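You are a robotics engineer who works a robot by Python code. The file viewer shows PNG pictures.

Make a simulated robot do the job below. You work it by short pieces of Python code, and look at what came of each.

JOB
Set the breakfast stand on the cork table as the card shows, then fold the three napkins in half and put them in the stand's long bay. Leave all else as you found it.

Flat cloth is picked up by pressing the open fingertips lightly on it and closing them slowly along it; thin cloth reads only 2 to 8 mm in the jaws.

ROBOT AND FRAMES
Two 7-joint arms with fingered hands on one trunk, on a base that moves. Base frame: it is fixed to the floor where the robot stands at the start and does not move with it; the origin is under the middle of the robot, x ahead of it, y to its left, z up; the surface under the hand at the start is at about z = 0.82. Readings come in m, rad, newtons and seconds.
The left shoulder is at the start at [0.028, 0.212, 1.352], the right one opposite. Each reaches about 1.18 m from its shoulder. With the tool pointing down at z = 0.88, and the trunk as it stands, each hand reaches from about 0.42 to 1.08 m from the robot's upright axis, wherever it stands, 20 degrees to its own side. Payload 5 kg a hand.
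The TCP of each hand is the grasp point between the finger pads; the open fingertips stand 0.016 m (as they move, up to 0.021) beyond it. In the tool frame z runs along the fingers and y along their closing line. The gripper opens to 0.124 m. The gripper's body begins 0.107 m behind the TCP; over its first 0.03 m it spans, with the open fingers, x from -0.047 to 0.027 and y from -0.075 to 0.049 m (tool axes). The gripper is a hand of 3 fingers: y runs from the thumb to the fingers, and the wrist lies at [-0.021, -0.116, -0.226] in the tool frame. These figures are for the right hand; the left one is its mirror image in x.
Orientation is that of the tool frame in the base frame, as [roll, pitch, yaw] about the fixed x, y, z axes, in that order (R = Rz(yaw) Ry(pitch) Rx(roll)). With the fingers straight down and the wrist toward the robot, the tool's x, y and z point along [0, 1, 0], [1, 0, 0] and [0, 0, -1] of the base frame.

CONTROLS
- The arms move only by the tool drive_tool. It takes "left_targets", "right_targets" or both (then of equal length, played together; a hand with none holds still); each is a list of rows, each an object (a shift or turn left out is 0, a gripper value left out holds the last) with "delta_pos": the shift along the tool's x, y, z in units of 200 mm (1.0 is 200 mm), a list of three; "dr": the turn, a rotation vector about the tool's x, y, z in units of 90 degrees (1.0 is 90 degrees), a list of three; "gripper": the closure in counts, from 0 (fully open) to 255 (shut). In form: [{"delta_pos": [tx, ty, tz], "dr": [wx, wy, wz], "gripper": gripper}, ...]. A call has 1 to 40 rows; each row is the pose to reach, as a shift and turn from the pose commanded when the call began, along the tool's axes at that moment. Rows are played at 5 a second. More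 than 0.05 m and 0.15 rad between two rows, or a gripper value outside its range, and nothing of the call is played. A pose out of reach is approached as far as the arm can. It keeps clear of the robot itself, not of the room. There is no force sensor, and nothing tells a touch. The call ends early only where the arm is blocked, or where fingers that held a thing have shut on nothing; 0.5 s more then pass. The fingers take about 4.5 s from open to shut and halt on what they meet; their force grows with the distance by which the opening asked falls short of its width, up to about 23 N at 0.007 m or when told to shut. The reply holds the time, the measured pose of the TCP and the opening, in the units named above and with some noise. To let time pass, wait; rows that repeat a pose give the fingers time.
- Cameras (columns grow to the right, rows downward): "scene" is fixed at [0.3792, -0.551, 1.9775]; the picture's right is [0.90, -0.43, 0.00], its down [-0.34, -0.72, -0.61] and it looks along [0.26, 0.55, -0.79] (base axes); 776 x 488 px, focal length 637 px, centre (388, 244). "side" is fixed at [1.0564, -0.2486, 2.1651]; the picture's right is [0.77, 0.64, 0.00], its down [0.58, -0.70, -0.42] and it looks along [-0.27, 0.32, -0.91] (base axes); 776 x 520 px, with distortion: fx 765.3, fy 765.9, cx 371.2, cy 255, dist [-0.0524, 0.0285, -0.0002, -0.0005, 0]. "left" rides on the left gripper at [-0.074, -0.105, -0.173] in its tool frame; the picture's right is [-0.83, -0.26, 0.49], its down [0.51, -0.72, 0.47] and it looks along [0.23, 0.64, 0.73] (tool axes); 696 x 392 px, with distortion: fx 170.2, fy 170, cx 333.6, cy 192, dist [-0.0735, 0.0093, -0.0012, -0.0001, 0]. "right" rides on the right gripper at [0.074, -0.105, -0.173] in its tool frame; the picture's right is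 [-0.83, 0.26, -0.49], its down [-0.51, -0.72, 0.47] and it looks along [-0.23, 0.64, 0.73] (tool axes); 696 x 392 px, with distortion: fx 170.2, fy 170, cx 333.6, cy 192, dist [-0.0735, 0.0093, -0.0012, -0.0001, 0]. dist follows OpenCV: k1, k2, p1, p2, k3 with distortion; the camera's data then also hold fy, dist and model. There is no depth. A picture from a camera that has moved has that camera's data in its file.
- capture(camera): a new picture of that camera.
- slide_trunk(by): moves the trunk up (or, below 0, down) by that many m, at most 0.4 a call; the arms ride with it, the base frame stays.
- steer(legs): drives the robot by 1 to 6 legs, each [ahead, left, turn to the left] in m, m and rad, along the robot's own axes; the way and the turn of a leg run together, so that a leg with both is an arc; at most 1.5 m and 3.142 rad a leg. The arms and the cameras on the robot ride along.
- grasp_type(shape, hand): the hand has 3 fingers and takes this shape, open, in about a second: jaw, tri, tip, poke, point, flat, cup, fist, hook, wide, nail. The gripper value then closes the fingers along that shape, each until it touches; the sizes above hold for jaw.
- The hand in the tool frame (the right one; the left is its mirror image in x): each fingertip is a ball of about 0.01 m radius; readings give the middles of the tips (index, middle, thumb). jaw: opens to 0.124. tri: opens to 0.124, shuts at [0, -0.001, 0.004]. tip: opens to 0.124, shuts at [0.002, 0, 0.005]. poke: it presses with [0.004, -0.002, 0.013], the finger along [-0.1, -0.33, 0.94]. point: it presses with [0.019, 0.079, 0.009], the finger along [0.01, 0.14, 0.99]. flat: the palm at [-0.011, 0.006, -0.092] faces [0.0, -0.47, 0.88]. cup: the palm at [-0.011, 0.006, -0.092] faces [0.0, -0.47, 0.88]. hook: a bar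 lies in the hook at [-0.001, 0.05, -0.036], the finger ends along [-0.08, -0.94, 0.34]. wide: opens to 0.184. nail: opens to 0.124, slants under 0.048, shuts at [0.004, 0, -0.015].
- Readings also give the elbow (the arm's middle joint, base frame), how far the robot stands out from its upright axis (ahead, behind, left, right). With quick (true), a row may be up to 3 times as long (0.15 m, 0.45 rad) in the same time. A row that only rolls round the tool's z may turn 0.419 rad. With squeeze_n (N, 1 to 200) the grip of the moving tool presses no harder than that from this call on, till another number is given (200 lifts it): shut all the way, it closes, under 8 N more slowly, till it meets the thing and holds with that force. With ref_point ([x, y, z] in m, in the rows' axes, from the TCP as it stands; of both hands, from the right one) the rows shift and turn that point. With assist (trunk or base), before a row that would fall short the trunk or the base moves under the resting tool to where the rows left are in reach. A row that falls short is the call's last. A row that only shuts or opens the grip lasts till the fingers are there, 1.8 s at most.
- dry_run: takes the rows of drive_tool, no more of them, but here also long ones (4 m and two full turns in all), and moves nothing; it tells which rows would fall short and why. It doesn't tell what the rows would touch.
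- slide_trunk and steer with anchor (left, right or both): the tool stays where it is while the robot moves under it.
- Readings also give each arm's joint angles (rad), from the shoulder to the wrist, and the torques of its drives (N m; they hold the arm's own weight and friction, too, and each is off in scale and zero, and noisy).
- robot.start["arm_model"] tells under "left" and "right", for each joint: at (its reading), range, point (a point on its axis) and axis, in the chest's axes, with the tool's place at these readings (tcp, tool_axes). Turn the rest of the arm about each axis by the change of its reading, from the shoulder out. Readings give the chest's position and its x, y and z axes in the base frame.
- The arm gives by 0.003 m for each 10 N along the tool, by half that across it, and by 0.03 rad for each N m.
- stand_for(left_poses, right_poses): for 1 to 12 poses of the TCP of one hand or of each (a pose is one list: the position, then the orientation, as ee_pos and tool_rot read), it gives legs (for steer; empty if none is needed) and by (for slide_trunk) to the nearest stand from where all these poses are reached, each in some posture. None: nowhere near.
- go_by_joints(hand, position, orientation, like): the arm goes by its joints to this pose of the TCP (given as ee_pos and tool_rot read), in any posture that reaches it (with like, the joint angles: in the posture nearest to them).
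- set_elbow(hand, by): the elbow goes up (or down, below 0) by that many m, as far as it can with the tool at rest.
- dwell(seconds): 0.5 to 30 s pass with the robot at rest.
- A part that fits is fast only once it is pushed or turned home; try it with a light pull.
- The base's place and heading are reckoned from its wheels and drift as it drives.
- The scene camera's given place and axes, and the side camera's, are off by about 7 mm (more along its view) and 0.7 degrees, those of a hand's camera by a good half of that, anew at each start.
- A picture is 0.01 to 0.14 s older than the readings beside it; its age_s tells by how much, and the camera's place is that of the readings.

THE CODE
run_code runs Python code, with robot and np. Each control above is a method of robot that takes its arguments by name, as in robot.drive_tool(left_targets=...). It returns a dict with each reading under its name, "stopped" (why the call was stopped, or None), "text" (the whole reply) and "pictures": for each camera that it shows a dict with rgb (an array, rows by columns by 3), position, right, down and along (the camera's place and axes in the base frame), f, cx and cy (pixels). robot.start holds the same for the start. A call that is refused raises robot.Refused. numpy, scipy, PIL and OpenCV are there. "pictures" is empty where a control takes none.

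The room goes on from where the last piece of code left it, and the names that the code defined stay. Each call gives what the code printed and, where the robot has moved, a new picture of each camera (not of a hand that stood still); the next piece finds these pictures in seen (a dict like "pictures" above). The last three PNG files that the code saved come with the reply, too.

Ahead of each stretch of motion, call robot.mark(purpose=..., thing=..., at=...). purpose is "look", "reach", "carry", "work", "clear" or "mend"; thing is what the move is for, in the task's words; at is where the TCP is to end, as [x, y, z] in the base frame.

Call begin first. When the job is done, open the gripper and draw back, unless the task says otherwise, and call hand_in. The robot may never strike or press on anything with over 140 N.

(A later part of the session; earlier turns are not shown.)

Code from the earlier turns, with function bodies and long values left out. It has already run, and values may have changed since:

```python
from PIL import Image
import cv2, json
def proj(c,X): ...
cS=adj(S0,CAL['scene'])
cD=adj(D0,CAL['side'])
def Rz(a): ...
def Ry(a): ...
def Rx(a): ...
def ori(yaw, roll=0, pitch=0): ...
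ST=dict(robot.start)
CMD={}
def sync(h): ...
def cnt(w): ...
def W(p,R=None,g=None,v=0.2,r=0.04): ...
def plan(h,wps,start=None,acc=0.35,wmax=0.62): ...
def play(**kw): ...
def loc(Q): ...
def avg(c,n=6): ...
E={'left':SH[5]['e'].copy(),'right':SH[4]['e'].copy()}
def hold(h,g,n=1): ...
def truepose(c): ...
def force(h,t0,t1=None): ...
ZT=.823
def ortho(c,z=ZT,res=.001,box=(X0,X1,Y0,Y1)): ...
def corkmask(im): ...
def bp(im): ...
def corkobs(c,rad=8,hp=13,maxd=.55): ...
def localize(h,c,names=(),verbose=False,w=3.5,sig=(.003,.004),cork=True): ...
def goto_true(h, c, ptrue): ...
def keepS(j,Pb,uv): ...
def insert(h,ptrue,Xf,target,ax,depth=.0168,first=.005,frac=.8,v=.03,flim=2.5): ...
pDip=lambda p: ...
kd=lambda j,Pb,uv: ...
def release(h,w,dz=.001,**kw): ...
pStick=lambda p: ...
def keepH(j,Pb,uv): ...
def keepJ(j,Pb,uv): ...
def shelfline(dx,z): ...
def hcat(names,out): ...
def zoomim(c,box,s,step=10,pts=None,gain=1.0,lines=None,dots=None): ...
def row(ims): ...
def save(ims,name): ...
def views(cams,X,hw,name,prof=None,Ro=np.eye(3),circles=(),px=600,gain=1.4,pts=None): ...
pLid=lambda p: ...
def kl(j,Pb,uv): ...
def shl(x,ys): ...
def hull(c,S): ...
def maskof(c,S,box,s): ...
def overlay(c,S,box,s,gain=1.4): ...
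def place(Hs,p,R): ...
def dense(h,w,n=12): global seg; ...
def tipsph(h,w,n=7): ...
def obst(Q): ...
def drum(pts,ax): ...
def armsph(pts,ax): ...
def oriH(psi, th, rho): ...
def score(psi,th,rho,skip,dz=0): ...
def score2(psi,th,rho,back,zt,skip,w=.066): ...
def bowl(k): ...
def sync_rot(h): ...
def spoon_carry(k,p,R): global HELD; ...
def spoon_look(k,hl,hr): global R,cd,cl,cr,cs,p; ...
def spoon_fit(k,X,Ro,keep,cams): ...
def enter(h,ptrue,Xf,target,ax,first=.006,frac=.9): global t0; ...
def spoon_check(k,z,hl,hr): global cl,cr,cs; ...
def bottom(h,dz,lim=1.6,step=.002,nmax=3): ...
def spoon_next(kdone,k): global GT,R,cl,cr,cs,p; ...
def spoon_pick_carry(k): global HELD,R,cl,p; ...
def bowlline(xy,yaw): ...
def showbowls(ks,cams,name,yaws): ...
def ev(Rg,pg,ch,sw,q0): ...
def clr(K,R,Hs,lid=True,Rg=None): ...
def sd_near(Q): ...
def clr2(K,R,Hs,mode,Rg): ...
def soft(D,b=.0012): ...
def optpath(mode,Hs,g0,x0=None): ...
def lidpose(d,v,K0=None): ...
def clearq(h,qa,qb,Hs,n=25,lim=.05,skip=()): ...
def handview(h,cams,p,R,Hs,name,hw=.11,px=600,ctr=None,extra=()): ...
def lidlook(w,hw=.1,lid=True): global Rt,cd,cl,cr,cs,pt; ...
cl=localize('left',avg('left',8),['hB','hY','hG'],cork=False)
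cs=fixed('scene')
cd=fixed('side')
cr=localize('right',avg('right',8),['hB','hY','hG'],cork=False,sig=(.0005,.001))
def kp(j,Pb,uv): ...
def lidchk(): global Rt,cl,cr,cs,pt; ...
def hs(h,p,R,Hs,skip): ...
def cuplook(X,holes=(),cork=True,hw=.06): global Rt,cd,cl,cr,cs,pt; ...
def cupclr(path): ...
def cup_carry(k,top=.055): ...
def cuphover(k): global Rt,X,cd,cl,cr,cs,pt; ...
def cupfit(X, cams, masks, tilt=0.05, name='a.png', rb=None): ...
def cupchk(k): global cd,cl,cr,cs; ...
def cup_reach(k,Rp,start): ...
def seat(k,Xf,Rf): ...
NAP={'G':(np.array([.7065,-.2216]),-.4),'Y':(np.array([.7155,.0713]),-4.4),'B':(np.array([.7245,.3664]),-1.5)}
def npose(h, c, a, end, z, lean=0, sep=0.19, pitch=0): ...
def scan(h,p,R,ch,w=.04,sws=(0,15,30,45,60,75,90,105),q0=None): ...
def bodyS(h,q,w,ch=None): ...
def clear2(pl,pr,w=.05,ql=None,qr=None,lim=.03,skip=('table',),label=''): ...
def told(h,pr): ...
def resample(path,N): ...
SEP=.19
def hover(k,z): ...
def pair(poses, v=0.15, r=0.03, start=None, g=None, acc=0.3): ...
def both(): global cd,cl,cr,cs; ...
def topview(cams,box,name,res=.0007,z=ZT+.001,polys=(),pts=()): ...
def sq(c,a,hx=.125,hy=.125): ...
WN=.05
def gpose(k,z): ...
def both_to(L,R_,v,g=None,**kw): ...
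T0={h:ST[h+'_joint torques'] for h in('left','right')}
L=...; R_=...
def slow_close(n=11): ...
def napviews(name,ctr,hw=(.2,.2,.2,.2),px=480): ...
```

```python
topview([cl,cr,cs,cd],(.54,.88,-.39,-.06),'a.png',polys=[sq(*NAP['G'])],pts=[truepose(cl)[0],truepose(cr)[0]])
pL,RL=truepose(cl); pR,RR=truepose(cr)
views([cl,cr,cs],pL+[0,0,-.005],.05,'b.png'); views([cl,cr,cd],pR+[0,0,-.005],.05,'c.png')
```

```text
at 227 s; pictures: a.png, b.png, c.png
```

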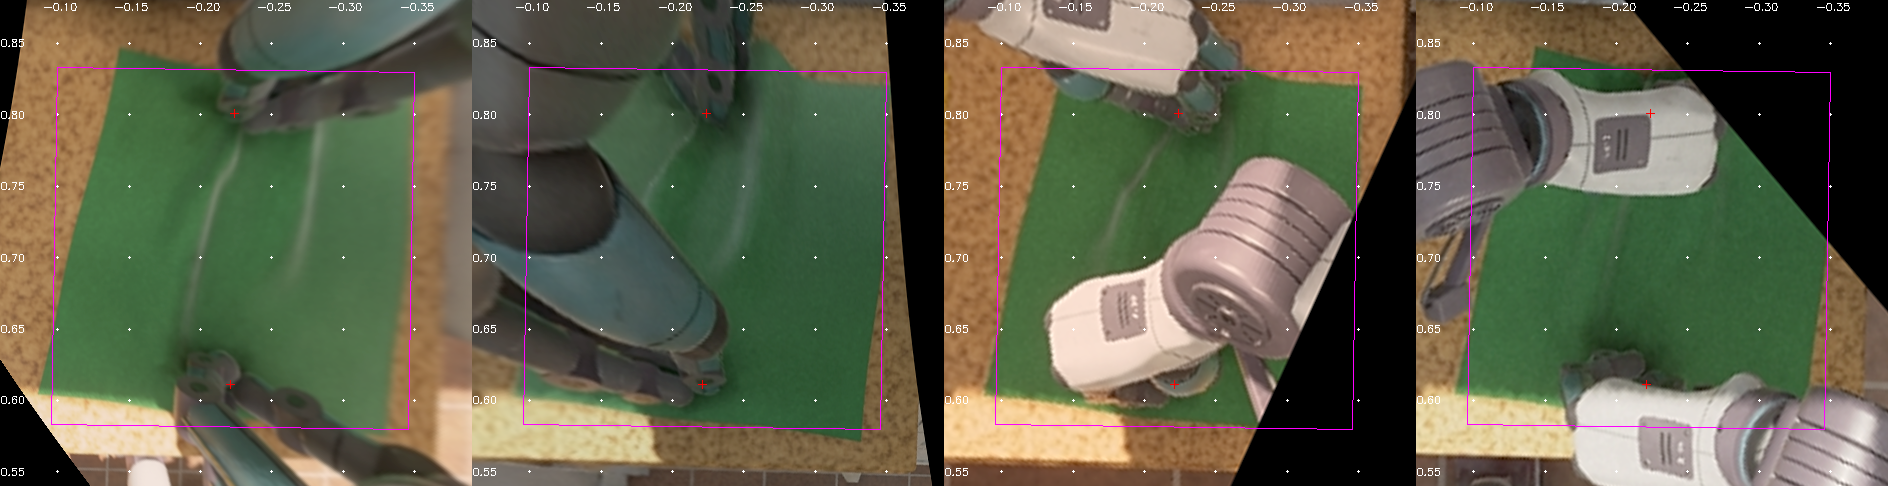

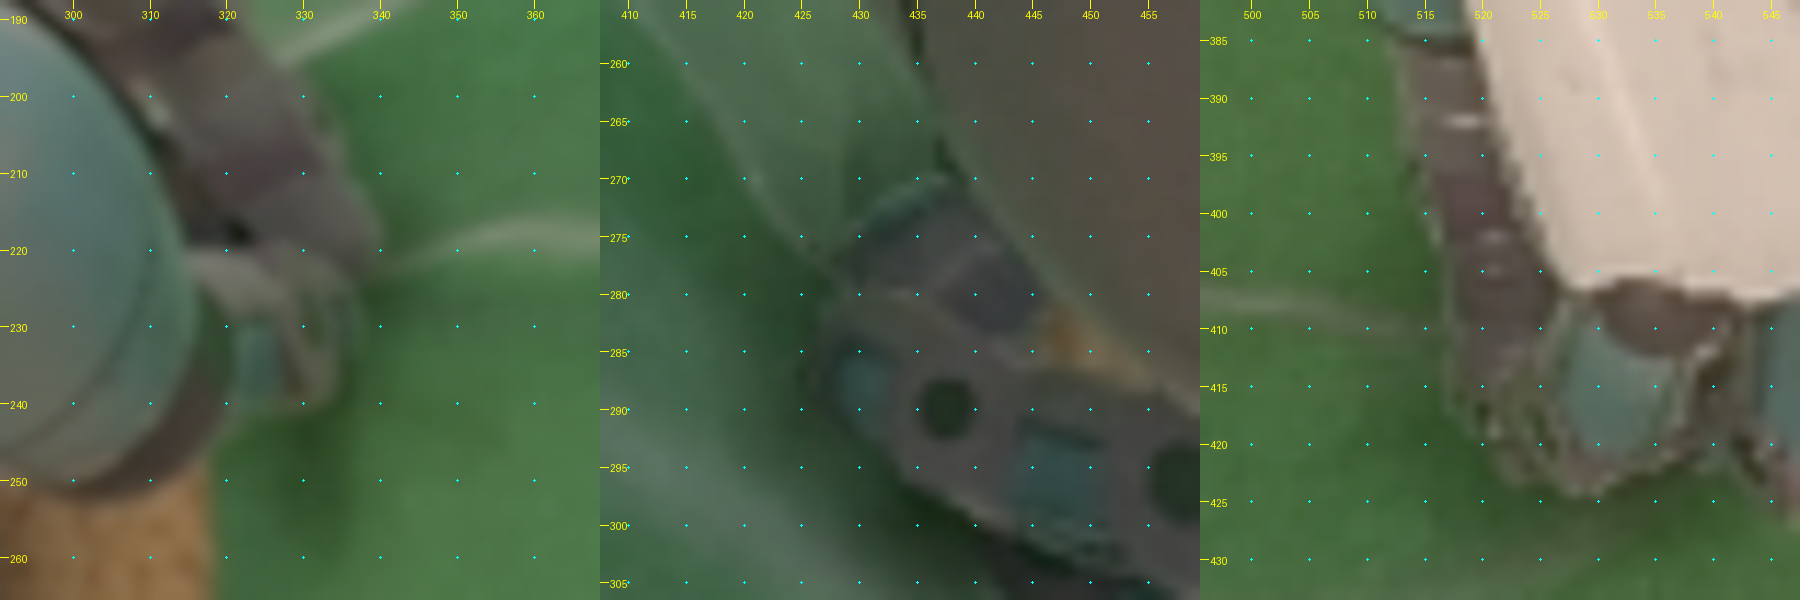

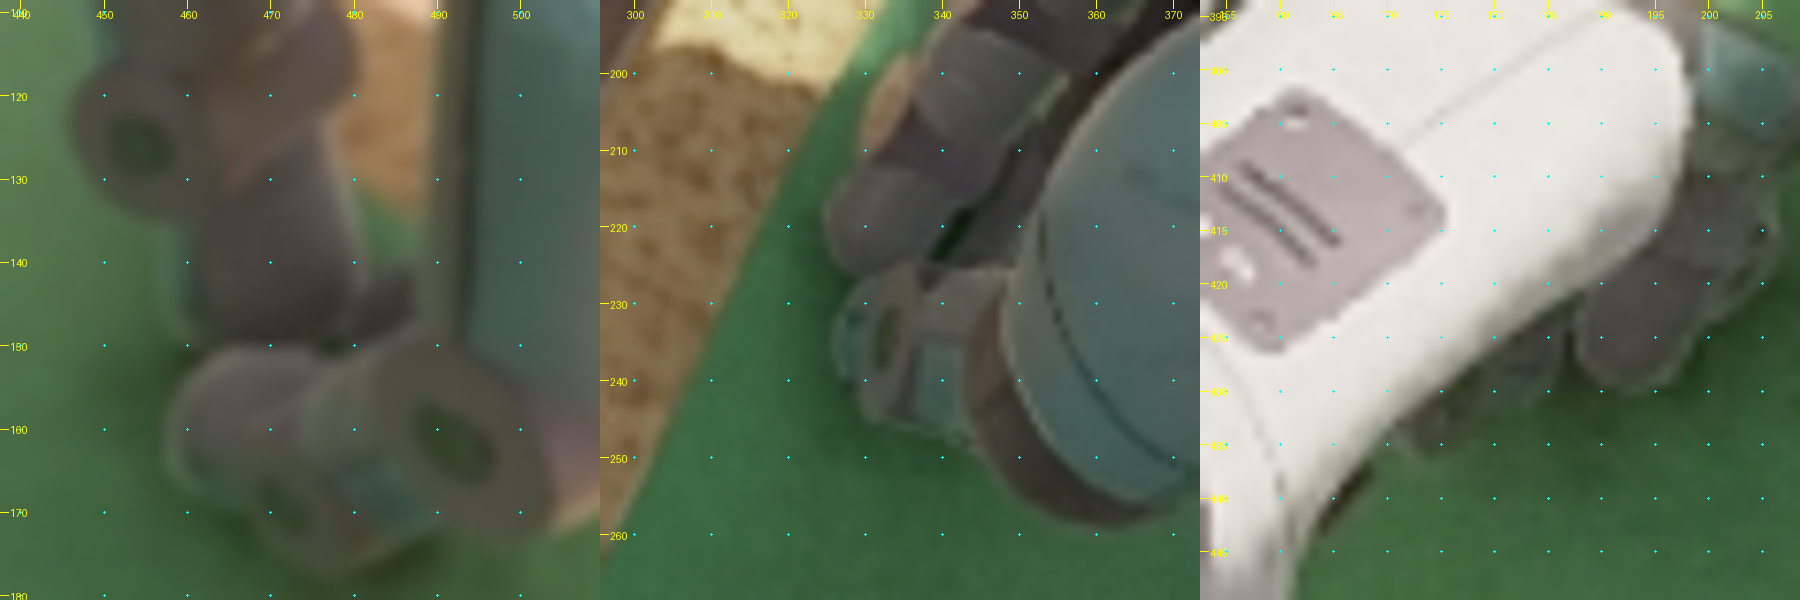

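```python
robot.mark(purpose='work',thing='green napkin',at=[.80,-.224,.874])
r=both_to((CMD['left'][0]+[0,0,.04],None),(CMD['right'][0]+[0,0,.04],None),.05)
for h in T0: print(h,ST[h+'_fingertips'])
both(); napviews('a.png',[.7065,-.2228,.84],px=700)
```

```text
STOPPED: stopped in row 3 (right hand): the held thing left the tool; the commanded pose is now the measured one
clock: 227.4
left_ee_pos: [0.8005, -0.2228, 0.8555]
left_tool_rot: [3.125, 0.002, -0.016]
left_gripper_width: 0.0042
left_shape: jaw
left_fingertips: [[-0.008, 0.0092, 0.0039], [0.0158, 0.0092, 0.0026], [-0.0003, -0.0036, 0.0013]]
left_joint angles: [0.932, 0.492, -1.072, 1.831, 1.182, -1.162, -0.552]
left_joint torques: [34.79, 3.58, 12.88, 10.62, 0.54, 0.64, 0.63]
left_elbow: [0.5919, 0.2701, 1.029]
right_ee_pos: [0.6148, -0.2254, 0.8554]
right_tool_rot: [3.124, 0.001, 3.131]
right_gripper_width: 0.0
right_shape: jaw
right_fingertips: [[0.0089, 0.0075, 0.0066], [-0.0155, 0.0028, 0.0051], [-0.0008, -0.0071, 0.0042]]
right_joint angles: [0.525, 0.956, -0.885, 2.325, 1.129, -1.054, -0.545]
right_joint torques: [23.02, 16.04, 15.18, 10.63, 1.03, 1.07, 0.28]
right_elbow: [0.4082, -0.7259, 1.0732]
left joints allow a turn about the tool's z of: [2.967, -1.745]
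right joints allow a turn about the tool's z of: [1.047, -4.014]
trunk travel left (down, up): [-0.535, 0.029]
robot x, y, heading: [0.2705, -0.1418, 0.006]
stands out: [0.61, 0.26, 0.5, 0.68]
chest position: [0.2791, -0.1398, 1.3567]
chest axes: [[0.9731, 0.0021, -0.2305], [-0.0021, 1.0, -0.0001], [0.2305, 0.0006, 0.9731]]
stopped in row 3 (right hand): the held thing left the tool; the commanded pose is now the measured one
left pos [ 0.8005 -0.2228  0.8555] err mm [ -1.1   1.  -18.5] rot err [ 0.001  0.002 -0.   ] w 0.0042 elbow [0.5919, 0.2701, 1.029] q [0.932, 0.492, -1.072, 1.831, 1.182, -1.162, -0.552] t 227.4
right pos [ 0.6148 -0.2254  0.8554] err mm [ -0.4   0.1 -20.7] rot err [ 0.005 -0.001  0.005] w 0.0 elbow [0.4082, -0.7259, 1.0732] q [0.525, 0.956, -0.885, 2.325, 1.129, -1.054, -0.545] t 227.4
left [[-0.008, 0.0092, 0.0039], [0.0158, 0.0092, 0.0026], [-0.0003, -0.0036, 0.0013]]
right [[0.0089, 0.0075, 0.0066], [-0.0155, 0.0028, 0.0051], [-0.0008, -0.0071, 0.0042]]
left e [ 0.0002 -0.0014  0.0026  0.0007 -0.0061  0.0009] holes 0 [] cork 27 0.15
right e [-0.0044  0.0048  0.002   0.0075  0.0025 -0.0064] holes 0 [] cork 8 0.08
left true [ 0.8013 -0.224   0.8578] true-cmd [-0.0003 -0.0002 -0.0162]
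right true [ 0.6115 -0.2211  0.8573] true-cmd [-0.0037  0.0044 -0.0188]
at 232 s; pictures: scene, right, left, side, a.png
```

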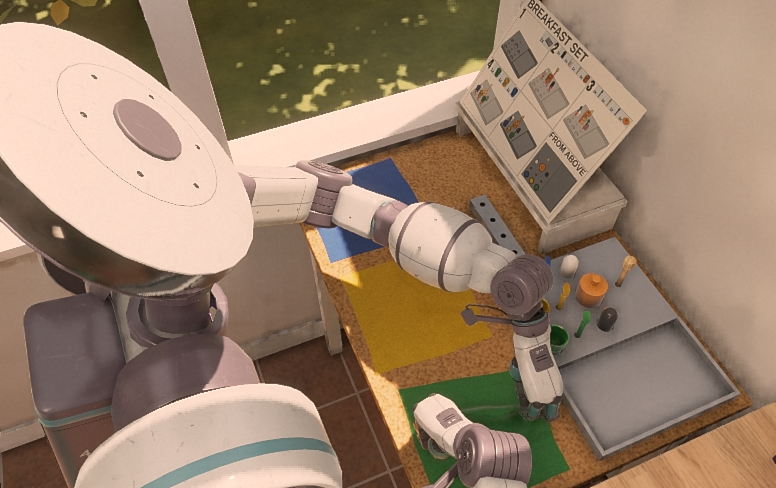

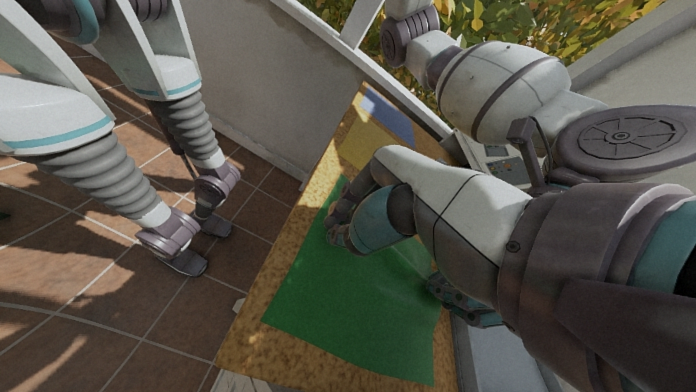

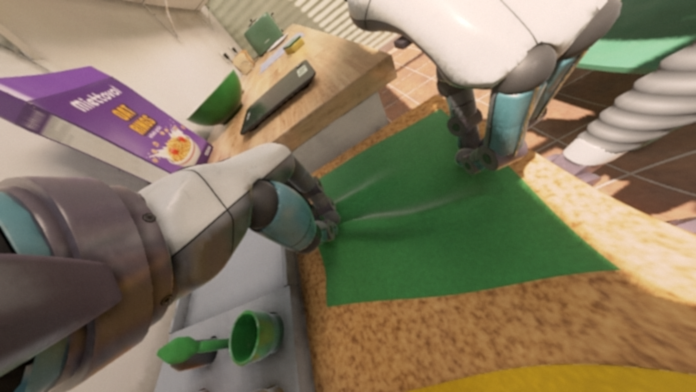

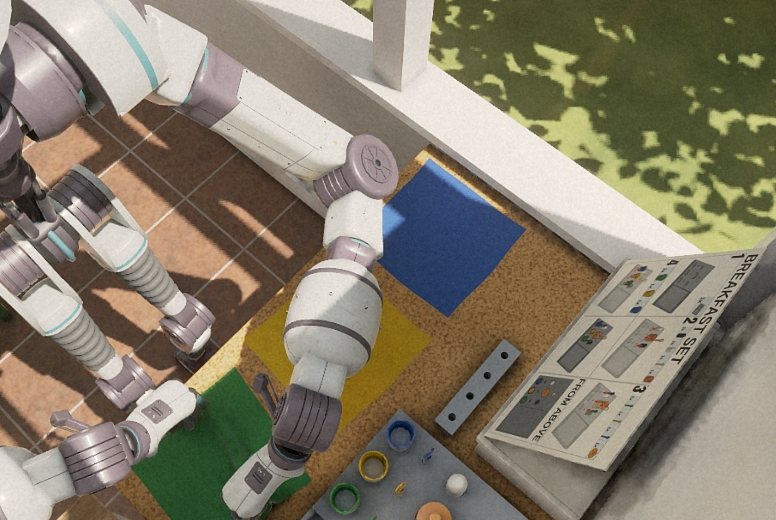

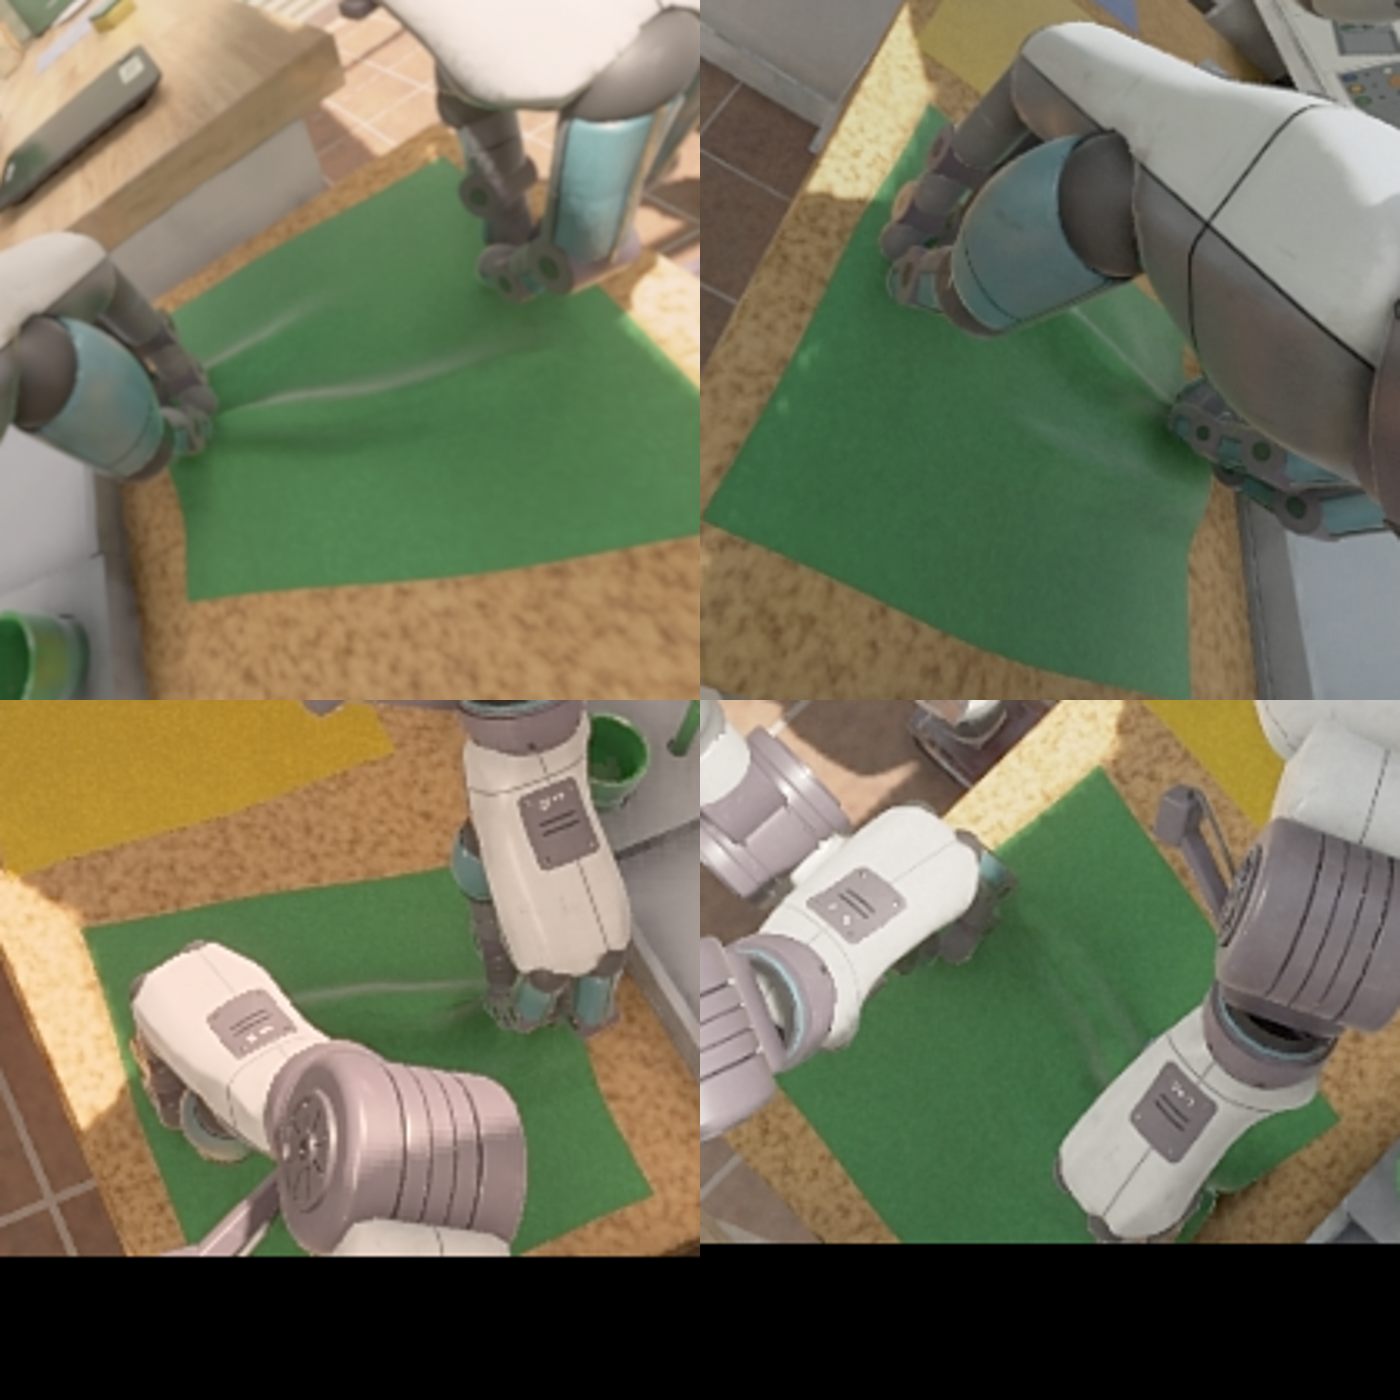

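```python
sync('left'); sync('right')
pL,RL=truepose(cl); pR,RR=truepose(cr)
def cz(c,X,hw,px=640,gam=.6):
    uv=proj(c,np.array(X))[0]; k=int(hw*c['f']/np.linalg.norm(np.array(X)-c['position']))+1; b=(int(uv[0])-k,int(uv[1])-k,int(uv[0])+k,int(uv[1])+k)
    a=np.array(Image.fromarray(np.clip(c['rgb'],0,255).astype(np.uint8)).crop(b).resize((px,px),Image.LANCZOS)).astype(float); lo,hi=np.percentile(a,[.5,99]); return (255*np.clip((a-lo)/(hi-lo),0,1)**.85).astype(np.uint8)
Image.fromarray(np.hstack([cz(c,pL+[-.01,0,-.012],.07) for c in(cl,cr,cs)])).save('b.png')
topview([cl,cr,cs,cd],(.54,.88,-.39,-.06),'a.png',polys=[sq(*NAP['G'])],pts=[pL,pR])
```

```text
at 232 s; pictures: b.png, a.png
```

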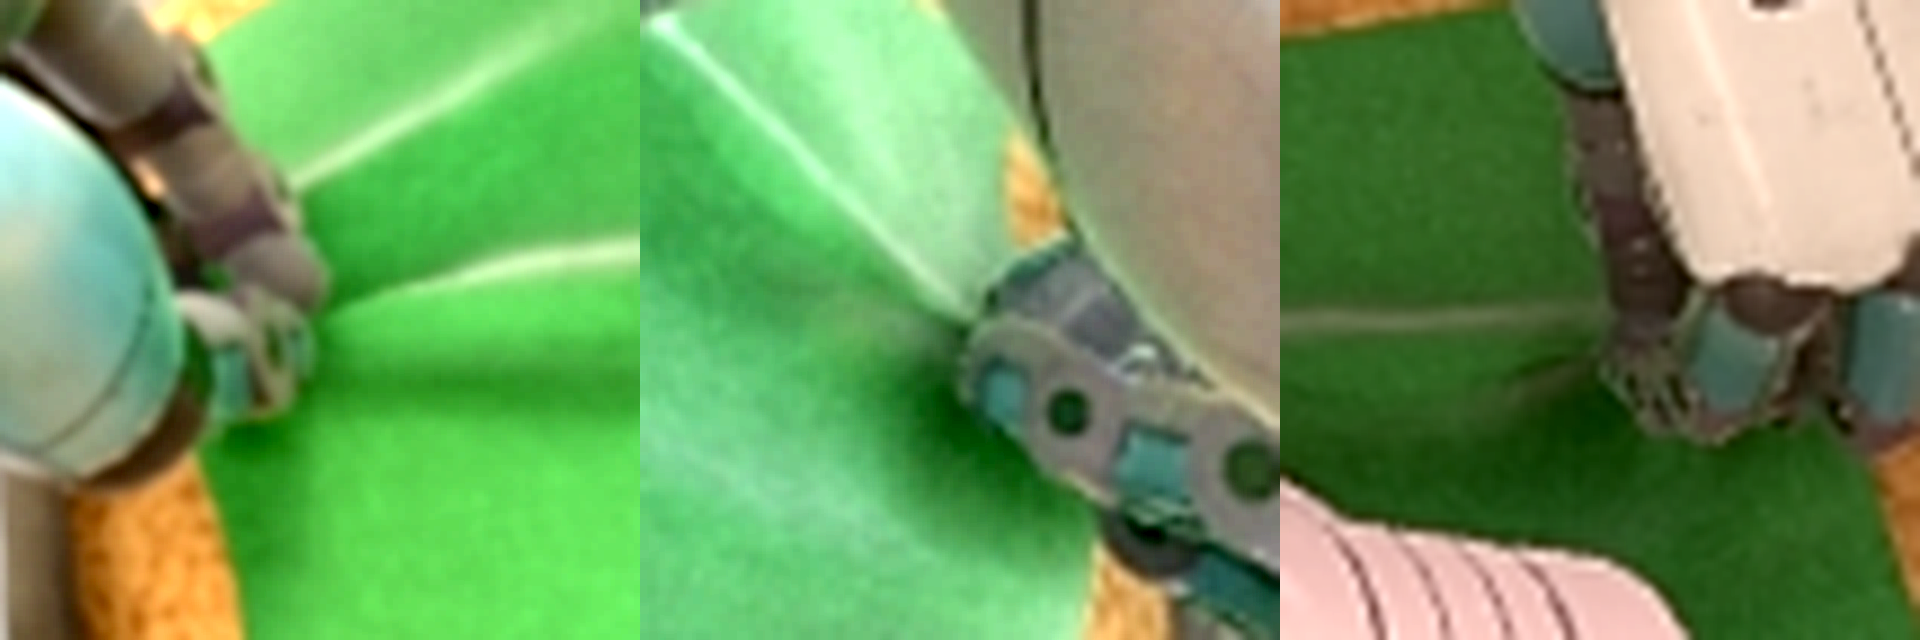

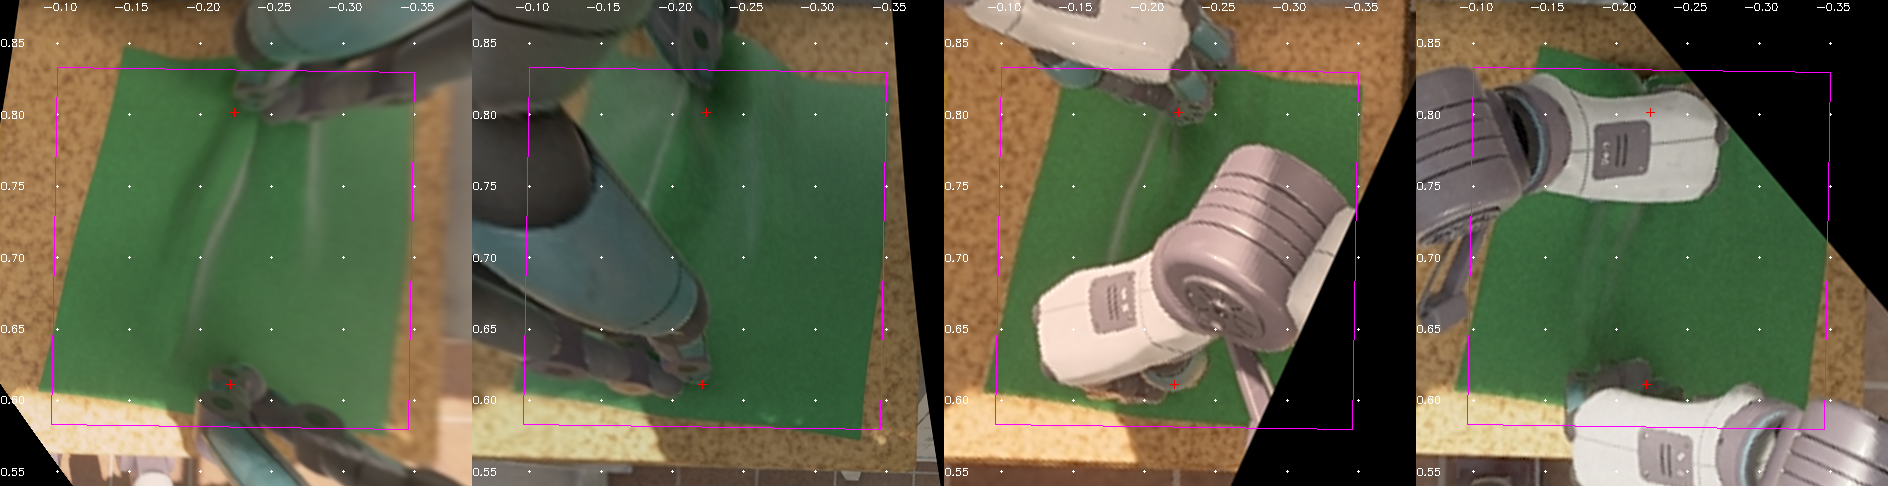

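```python
E['right'][:3]=[-.0040,.0045,.0016]
def one(h,xy,a,z,pitch=0,lean=0):
    R=Rz(a)@Rx(-pitch)@Ry(-lean)@ori(-90 if h=='left' else 90); return np.array([*xy,z])-E[h][:3],R
robot.mark(purpose='mend',thing='green napkin',at=[.623,-.2195,.837])
WN=.032
pr=plan('right',[W(*one('right',(.619,-.215),-8,.846,.5),g=cnt(WN),v=.012)]); print(len(pr))
r=play(right=pr+[pr[-1]]); T0['right']=ST['right_joint torques']; print(ST['right_fingertips'])
for z in (.8402,.839):
    r=play(right=plan('right',[W(*one('right',(.619,-.215),-8,z,.5),v=.015)])); F=force('right',T0['right']); print(z,F,ST['right_fingertips'])
    if F[2]>2: break
both(); pR,RR=truepose(cr)
topview([cl,cr,cs,cd],(.54,.88,-.39,-.06),'a.png',polys=[sq(*NAP['G'])],pts=[pR+RR@t for t in ST['right_fingertips']])
```

```text
18
right pos [ 0.6228 -0.2197  0.8445] err mm [-0.2 -0.2  0.1] rot err [0.003 0.003 0.005] w 0.033 elbow [0.4029, -0.7172, 1.058] q [0.497, 0.923, -0.876, 2.323, 1.005, -1.061, -0.394] t 235.4
[[0.009, 0.0273, 0.0051], [-0.0155, 0.0257, 0.0049], [0.0001, -0.0274, 0.0028]]
right pos [ 0.6228 -0.2194  0.8391] err mm [-0.2  0.1  0.5] rot err [0.003 0.003 0.005] w 0.033 elbow [0.4019, -0.716, 1.0571] q [0.492, 0.922, -0.88, 2.314, 1.0, -1.052, -0.401] t 236.3
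0.8402 [-0.1 -1.7  2.3] [[0.009, 0.0273, 0.0051], [-0.0155, 0.0257, 0.0049], [0.0001, -0.0274, 0.0028]]
left e [ 0.0002 -0.0014  0.0026  0.0007 -0.0061  0.0008] holes 0 [] cork 27 0.14
right e [-0.0042  0.0062  0.0024  0.005   0.0023 -0.0116] holes 0 [] cork 13 0.12
left true [ 0.8012 -0.224   0.8578] true-cmd [ 0.0007 -0.0012  0.0023]
right true [ 0.6194 -0.2136  0.8414] true-cmd [-0.0036  0.0059  0.0028]
at 236 s; pictures: scene, right, side, a.png
```

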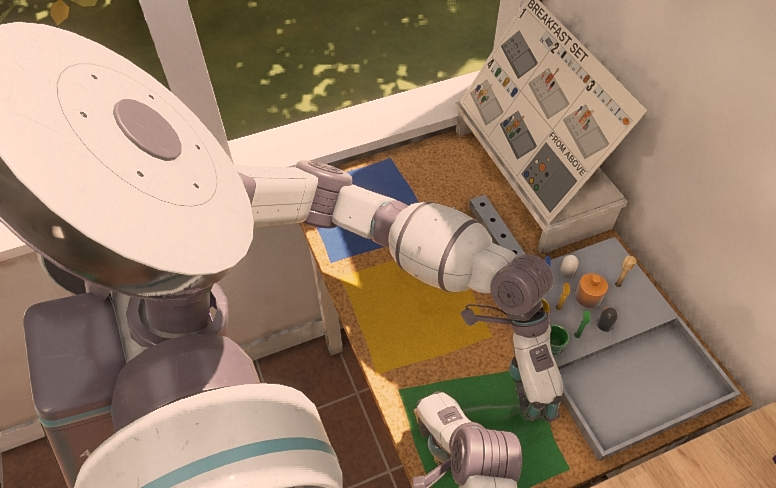

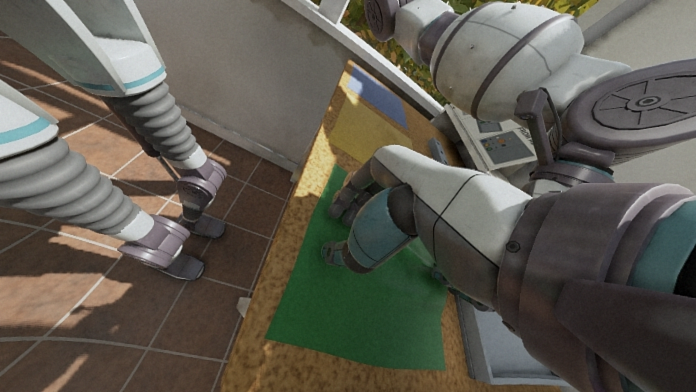

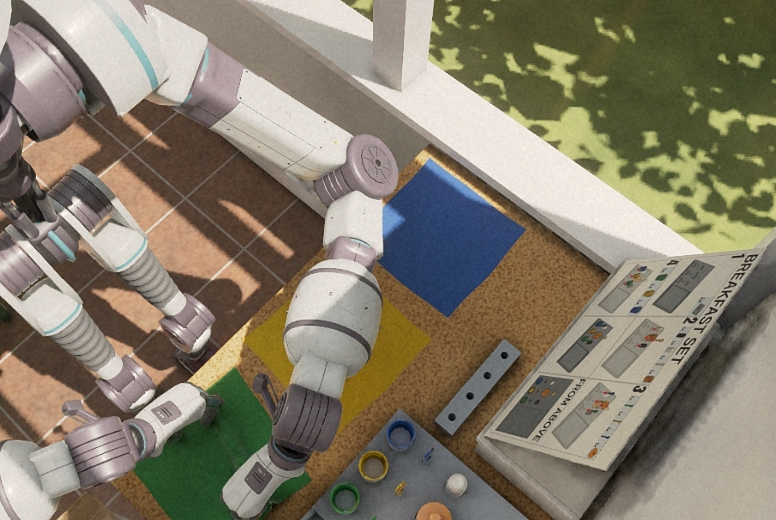

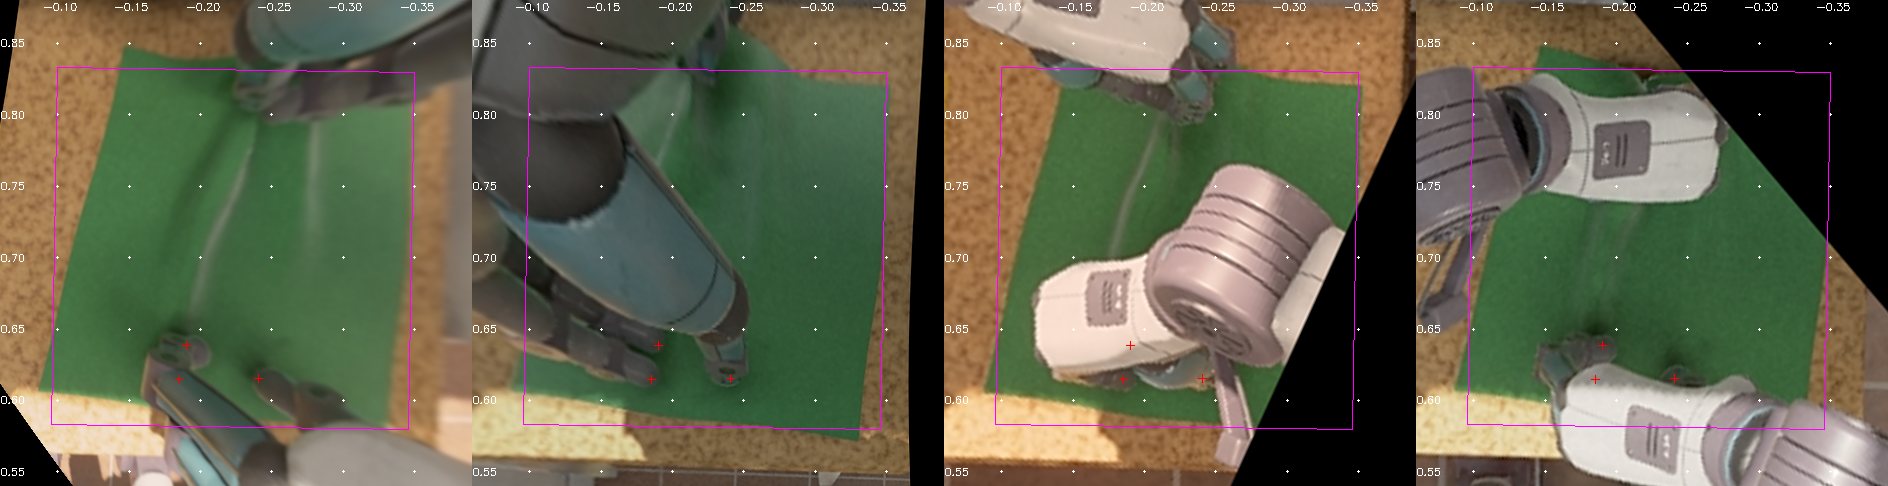

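```python
p_,R_=CMD['right']; p_=p_.copy(); p_[2]=.8364
r=play(right=[(p_,R_,None),(p_,R_,None)]); print(force('right',T0['right']),ST['right_fingertips'])
r=play(right=hold('right',cnt(.012),1),squeeze_n=14); print(force('right',T0['right']),ST['right_fingertips'])
both(); pR,RR=truepose(cr)
topview([cl,cr,cs,cd],(.54,.88,-.39,-.06),'a.png',polys=[sq(*NAP['G'])],pts=[pR+RR@t for t in ST['right_fingertips']])
Image.fromarray(np.hstack([cz(c,pR+[0,0,-.012],.06) for c in(cl,cr,cd)])).save('b.png')
```

```text
right pos [ 0.6228 -0.2194  0.8373] err mm [-0.2  0.1  0.9] rot err [0.003 0.003 0.005] w 0.033 elbow [0.4013, -0.716, 1.057] q [0.49, 0.922, -0.881, 2.311, 1.0, -1.049, -0.405] t 236.8
[ 0.5 -0.9  4.2] [[0.009, 0.0273, 0.0051], [-0.0155, 0.0257, 0.0049], [0.0001, -0.0274, 0.0028]]
right pos [ 0.6228 -0.2198  0.8366] err mm [-0.2 -0.3  0.2] rot err [0.003 0.003 0.005] w 0.012 elbow [0.4011, -0.7158, 1.0559] q [0.489, 0.922, -0.881, 2.309, 0.998, -1.049, -0.405] t 238.5
[ 0.3 -1.2  1.4] [[0.0077, 0.0126, 0.0028], [-0.0164, 0.0131, 0.0031], [0.0007, -0.0068, 0.0016]]
left e [ 0.0002 -0.0014  0.0027  0.0003 -0.0057  0.0004] holes 0 [] cork 30 0.16
right e [-0.0043  0.0062  0.0026  0.0059  0.0026 -0.0114] holes 0 [] cork 15 0.13
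left true [ 0.8012 -0.2241  0.858 ] true-cmd [ 0.0007 -0.0013  0.0025]
right true [ 0.6194 -0.2138  0.8393] true-cmd [-0.0036  0.0057  0.0029]
at 239 s; pictures: scene, right, side, a.png, b.png
```

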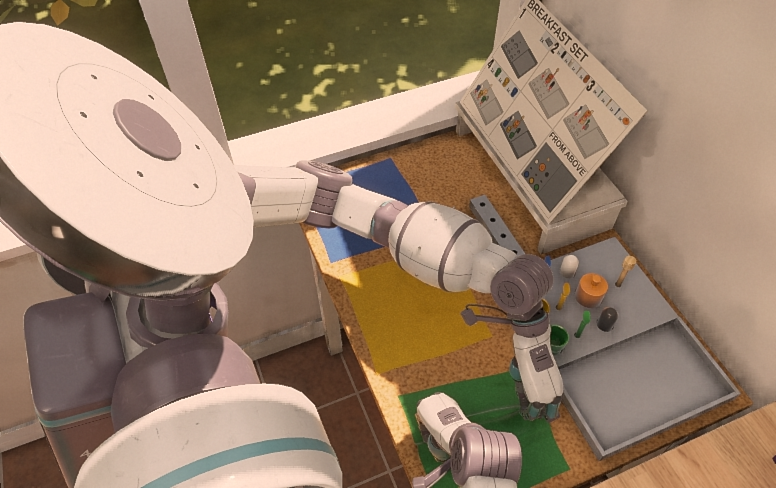

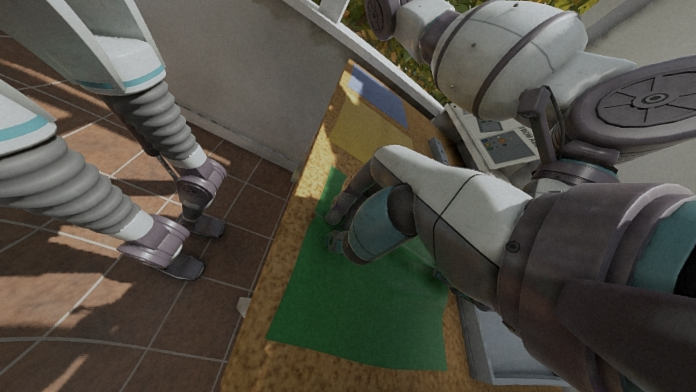

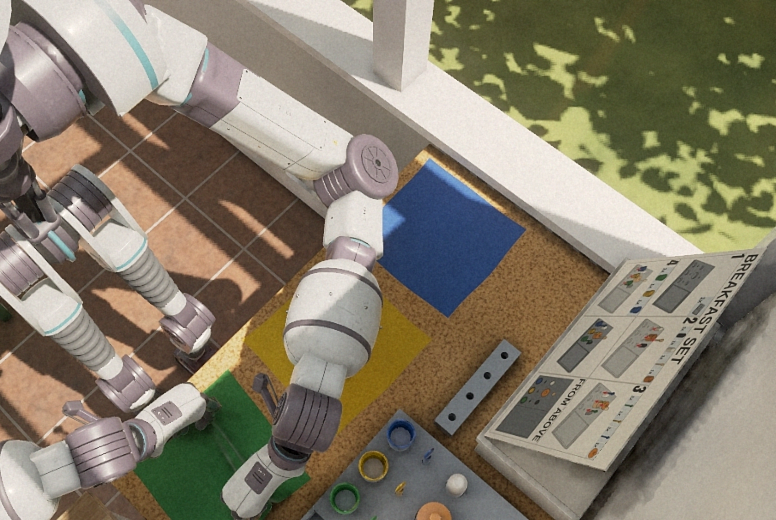

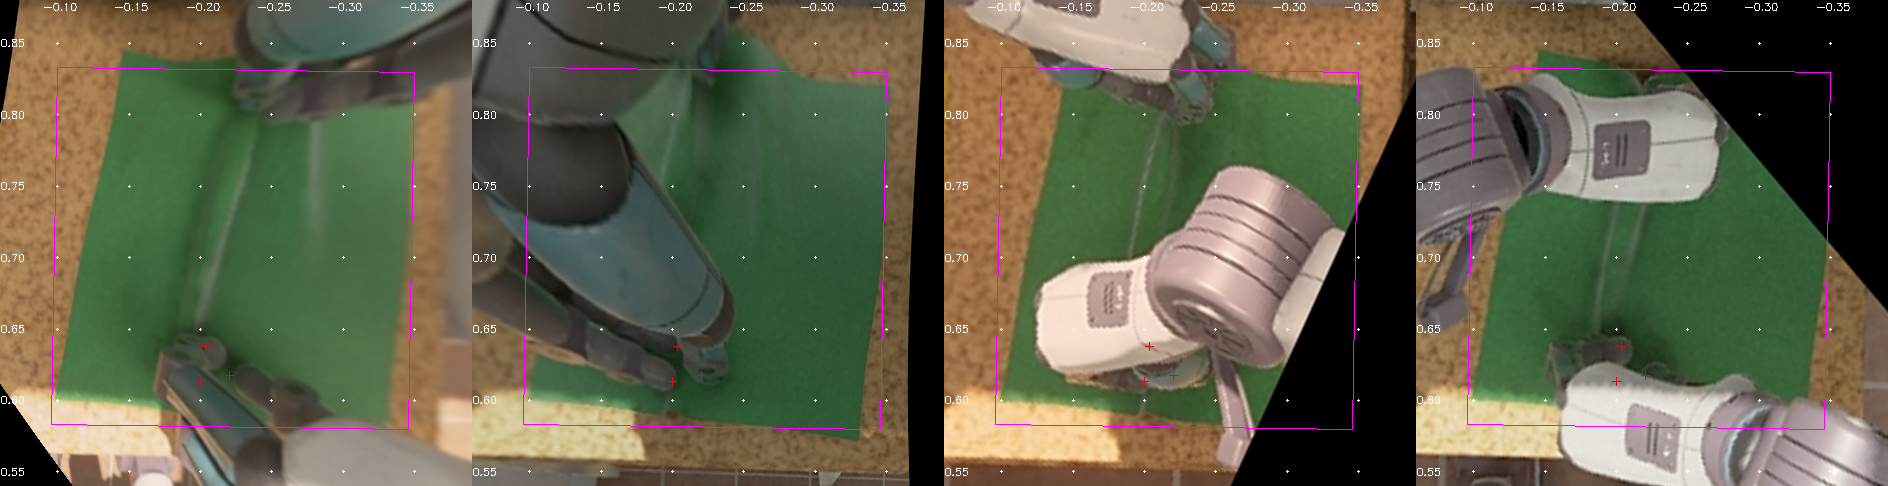

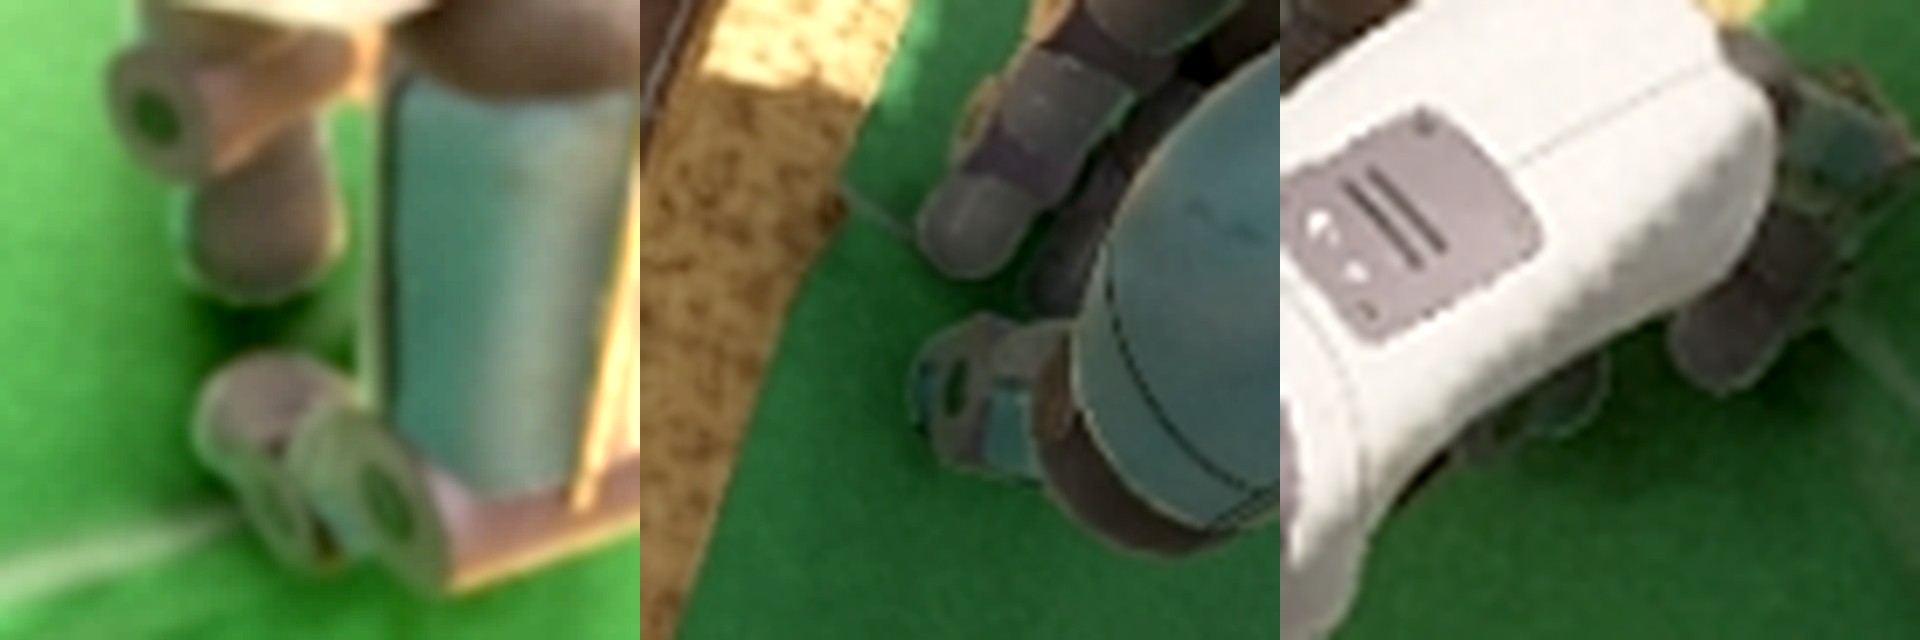

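```python
cl=localize('left',avg('left',16),[],cork=True); cr=localize('right',avg('right',16),[],cork=True)
tips=[pR+RR@t for t in ST['right_fingertips']]; print(np.round(tips,4))
views([cr,cs],np.array([.605,-.2,.83]),.05,'a.png',px=900,pts=tips,gain=1.7)
views([cl,cd],np.array([.64,-.2,.83]),.06,'b.png',px=900,pts=tips,gain=1.5)
```

```text
left e [ 0.0002 -0.0014  0.0027  0.0003 -0.0058  0.0004] holes 0 [] cork 30 0.15
right e [-0.0043  0.0063  0.0025  0.0055  0.0025 -0.0119] holes 0 [] cork 15 0.12
[[ 0.6136 -0.2002  0.8365]
 [ 0.6375 -0.2032  0.836 ]
 [ 0.6177 -0.2204  0.8377]]
at 239 s; pictures: a.png, b.png
```

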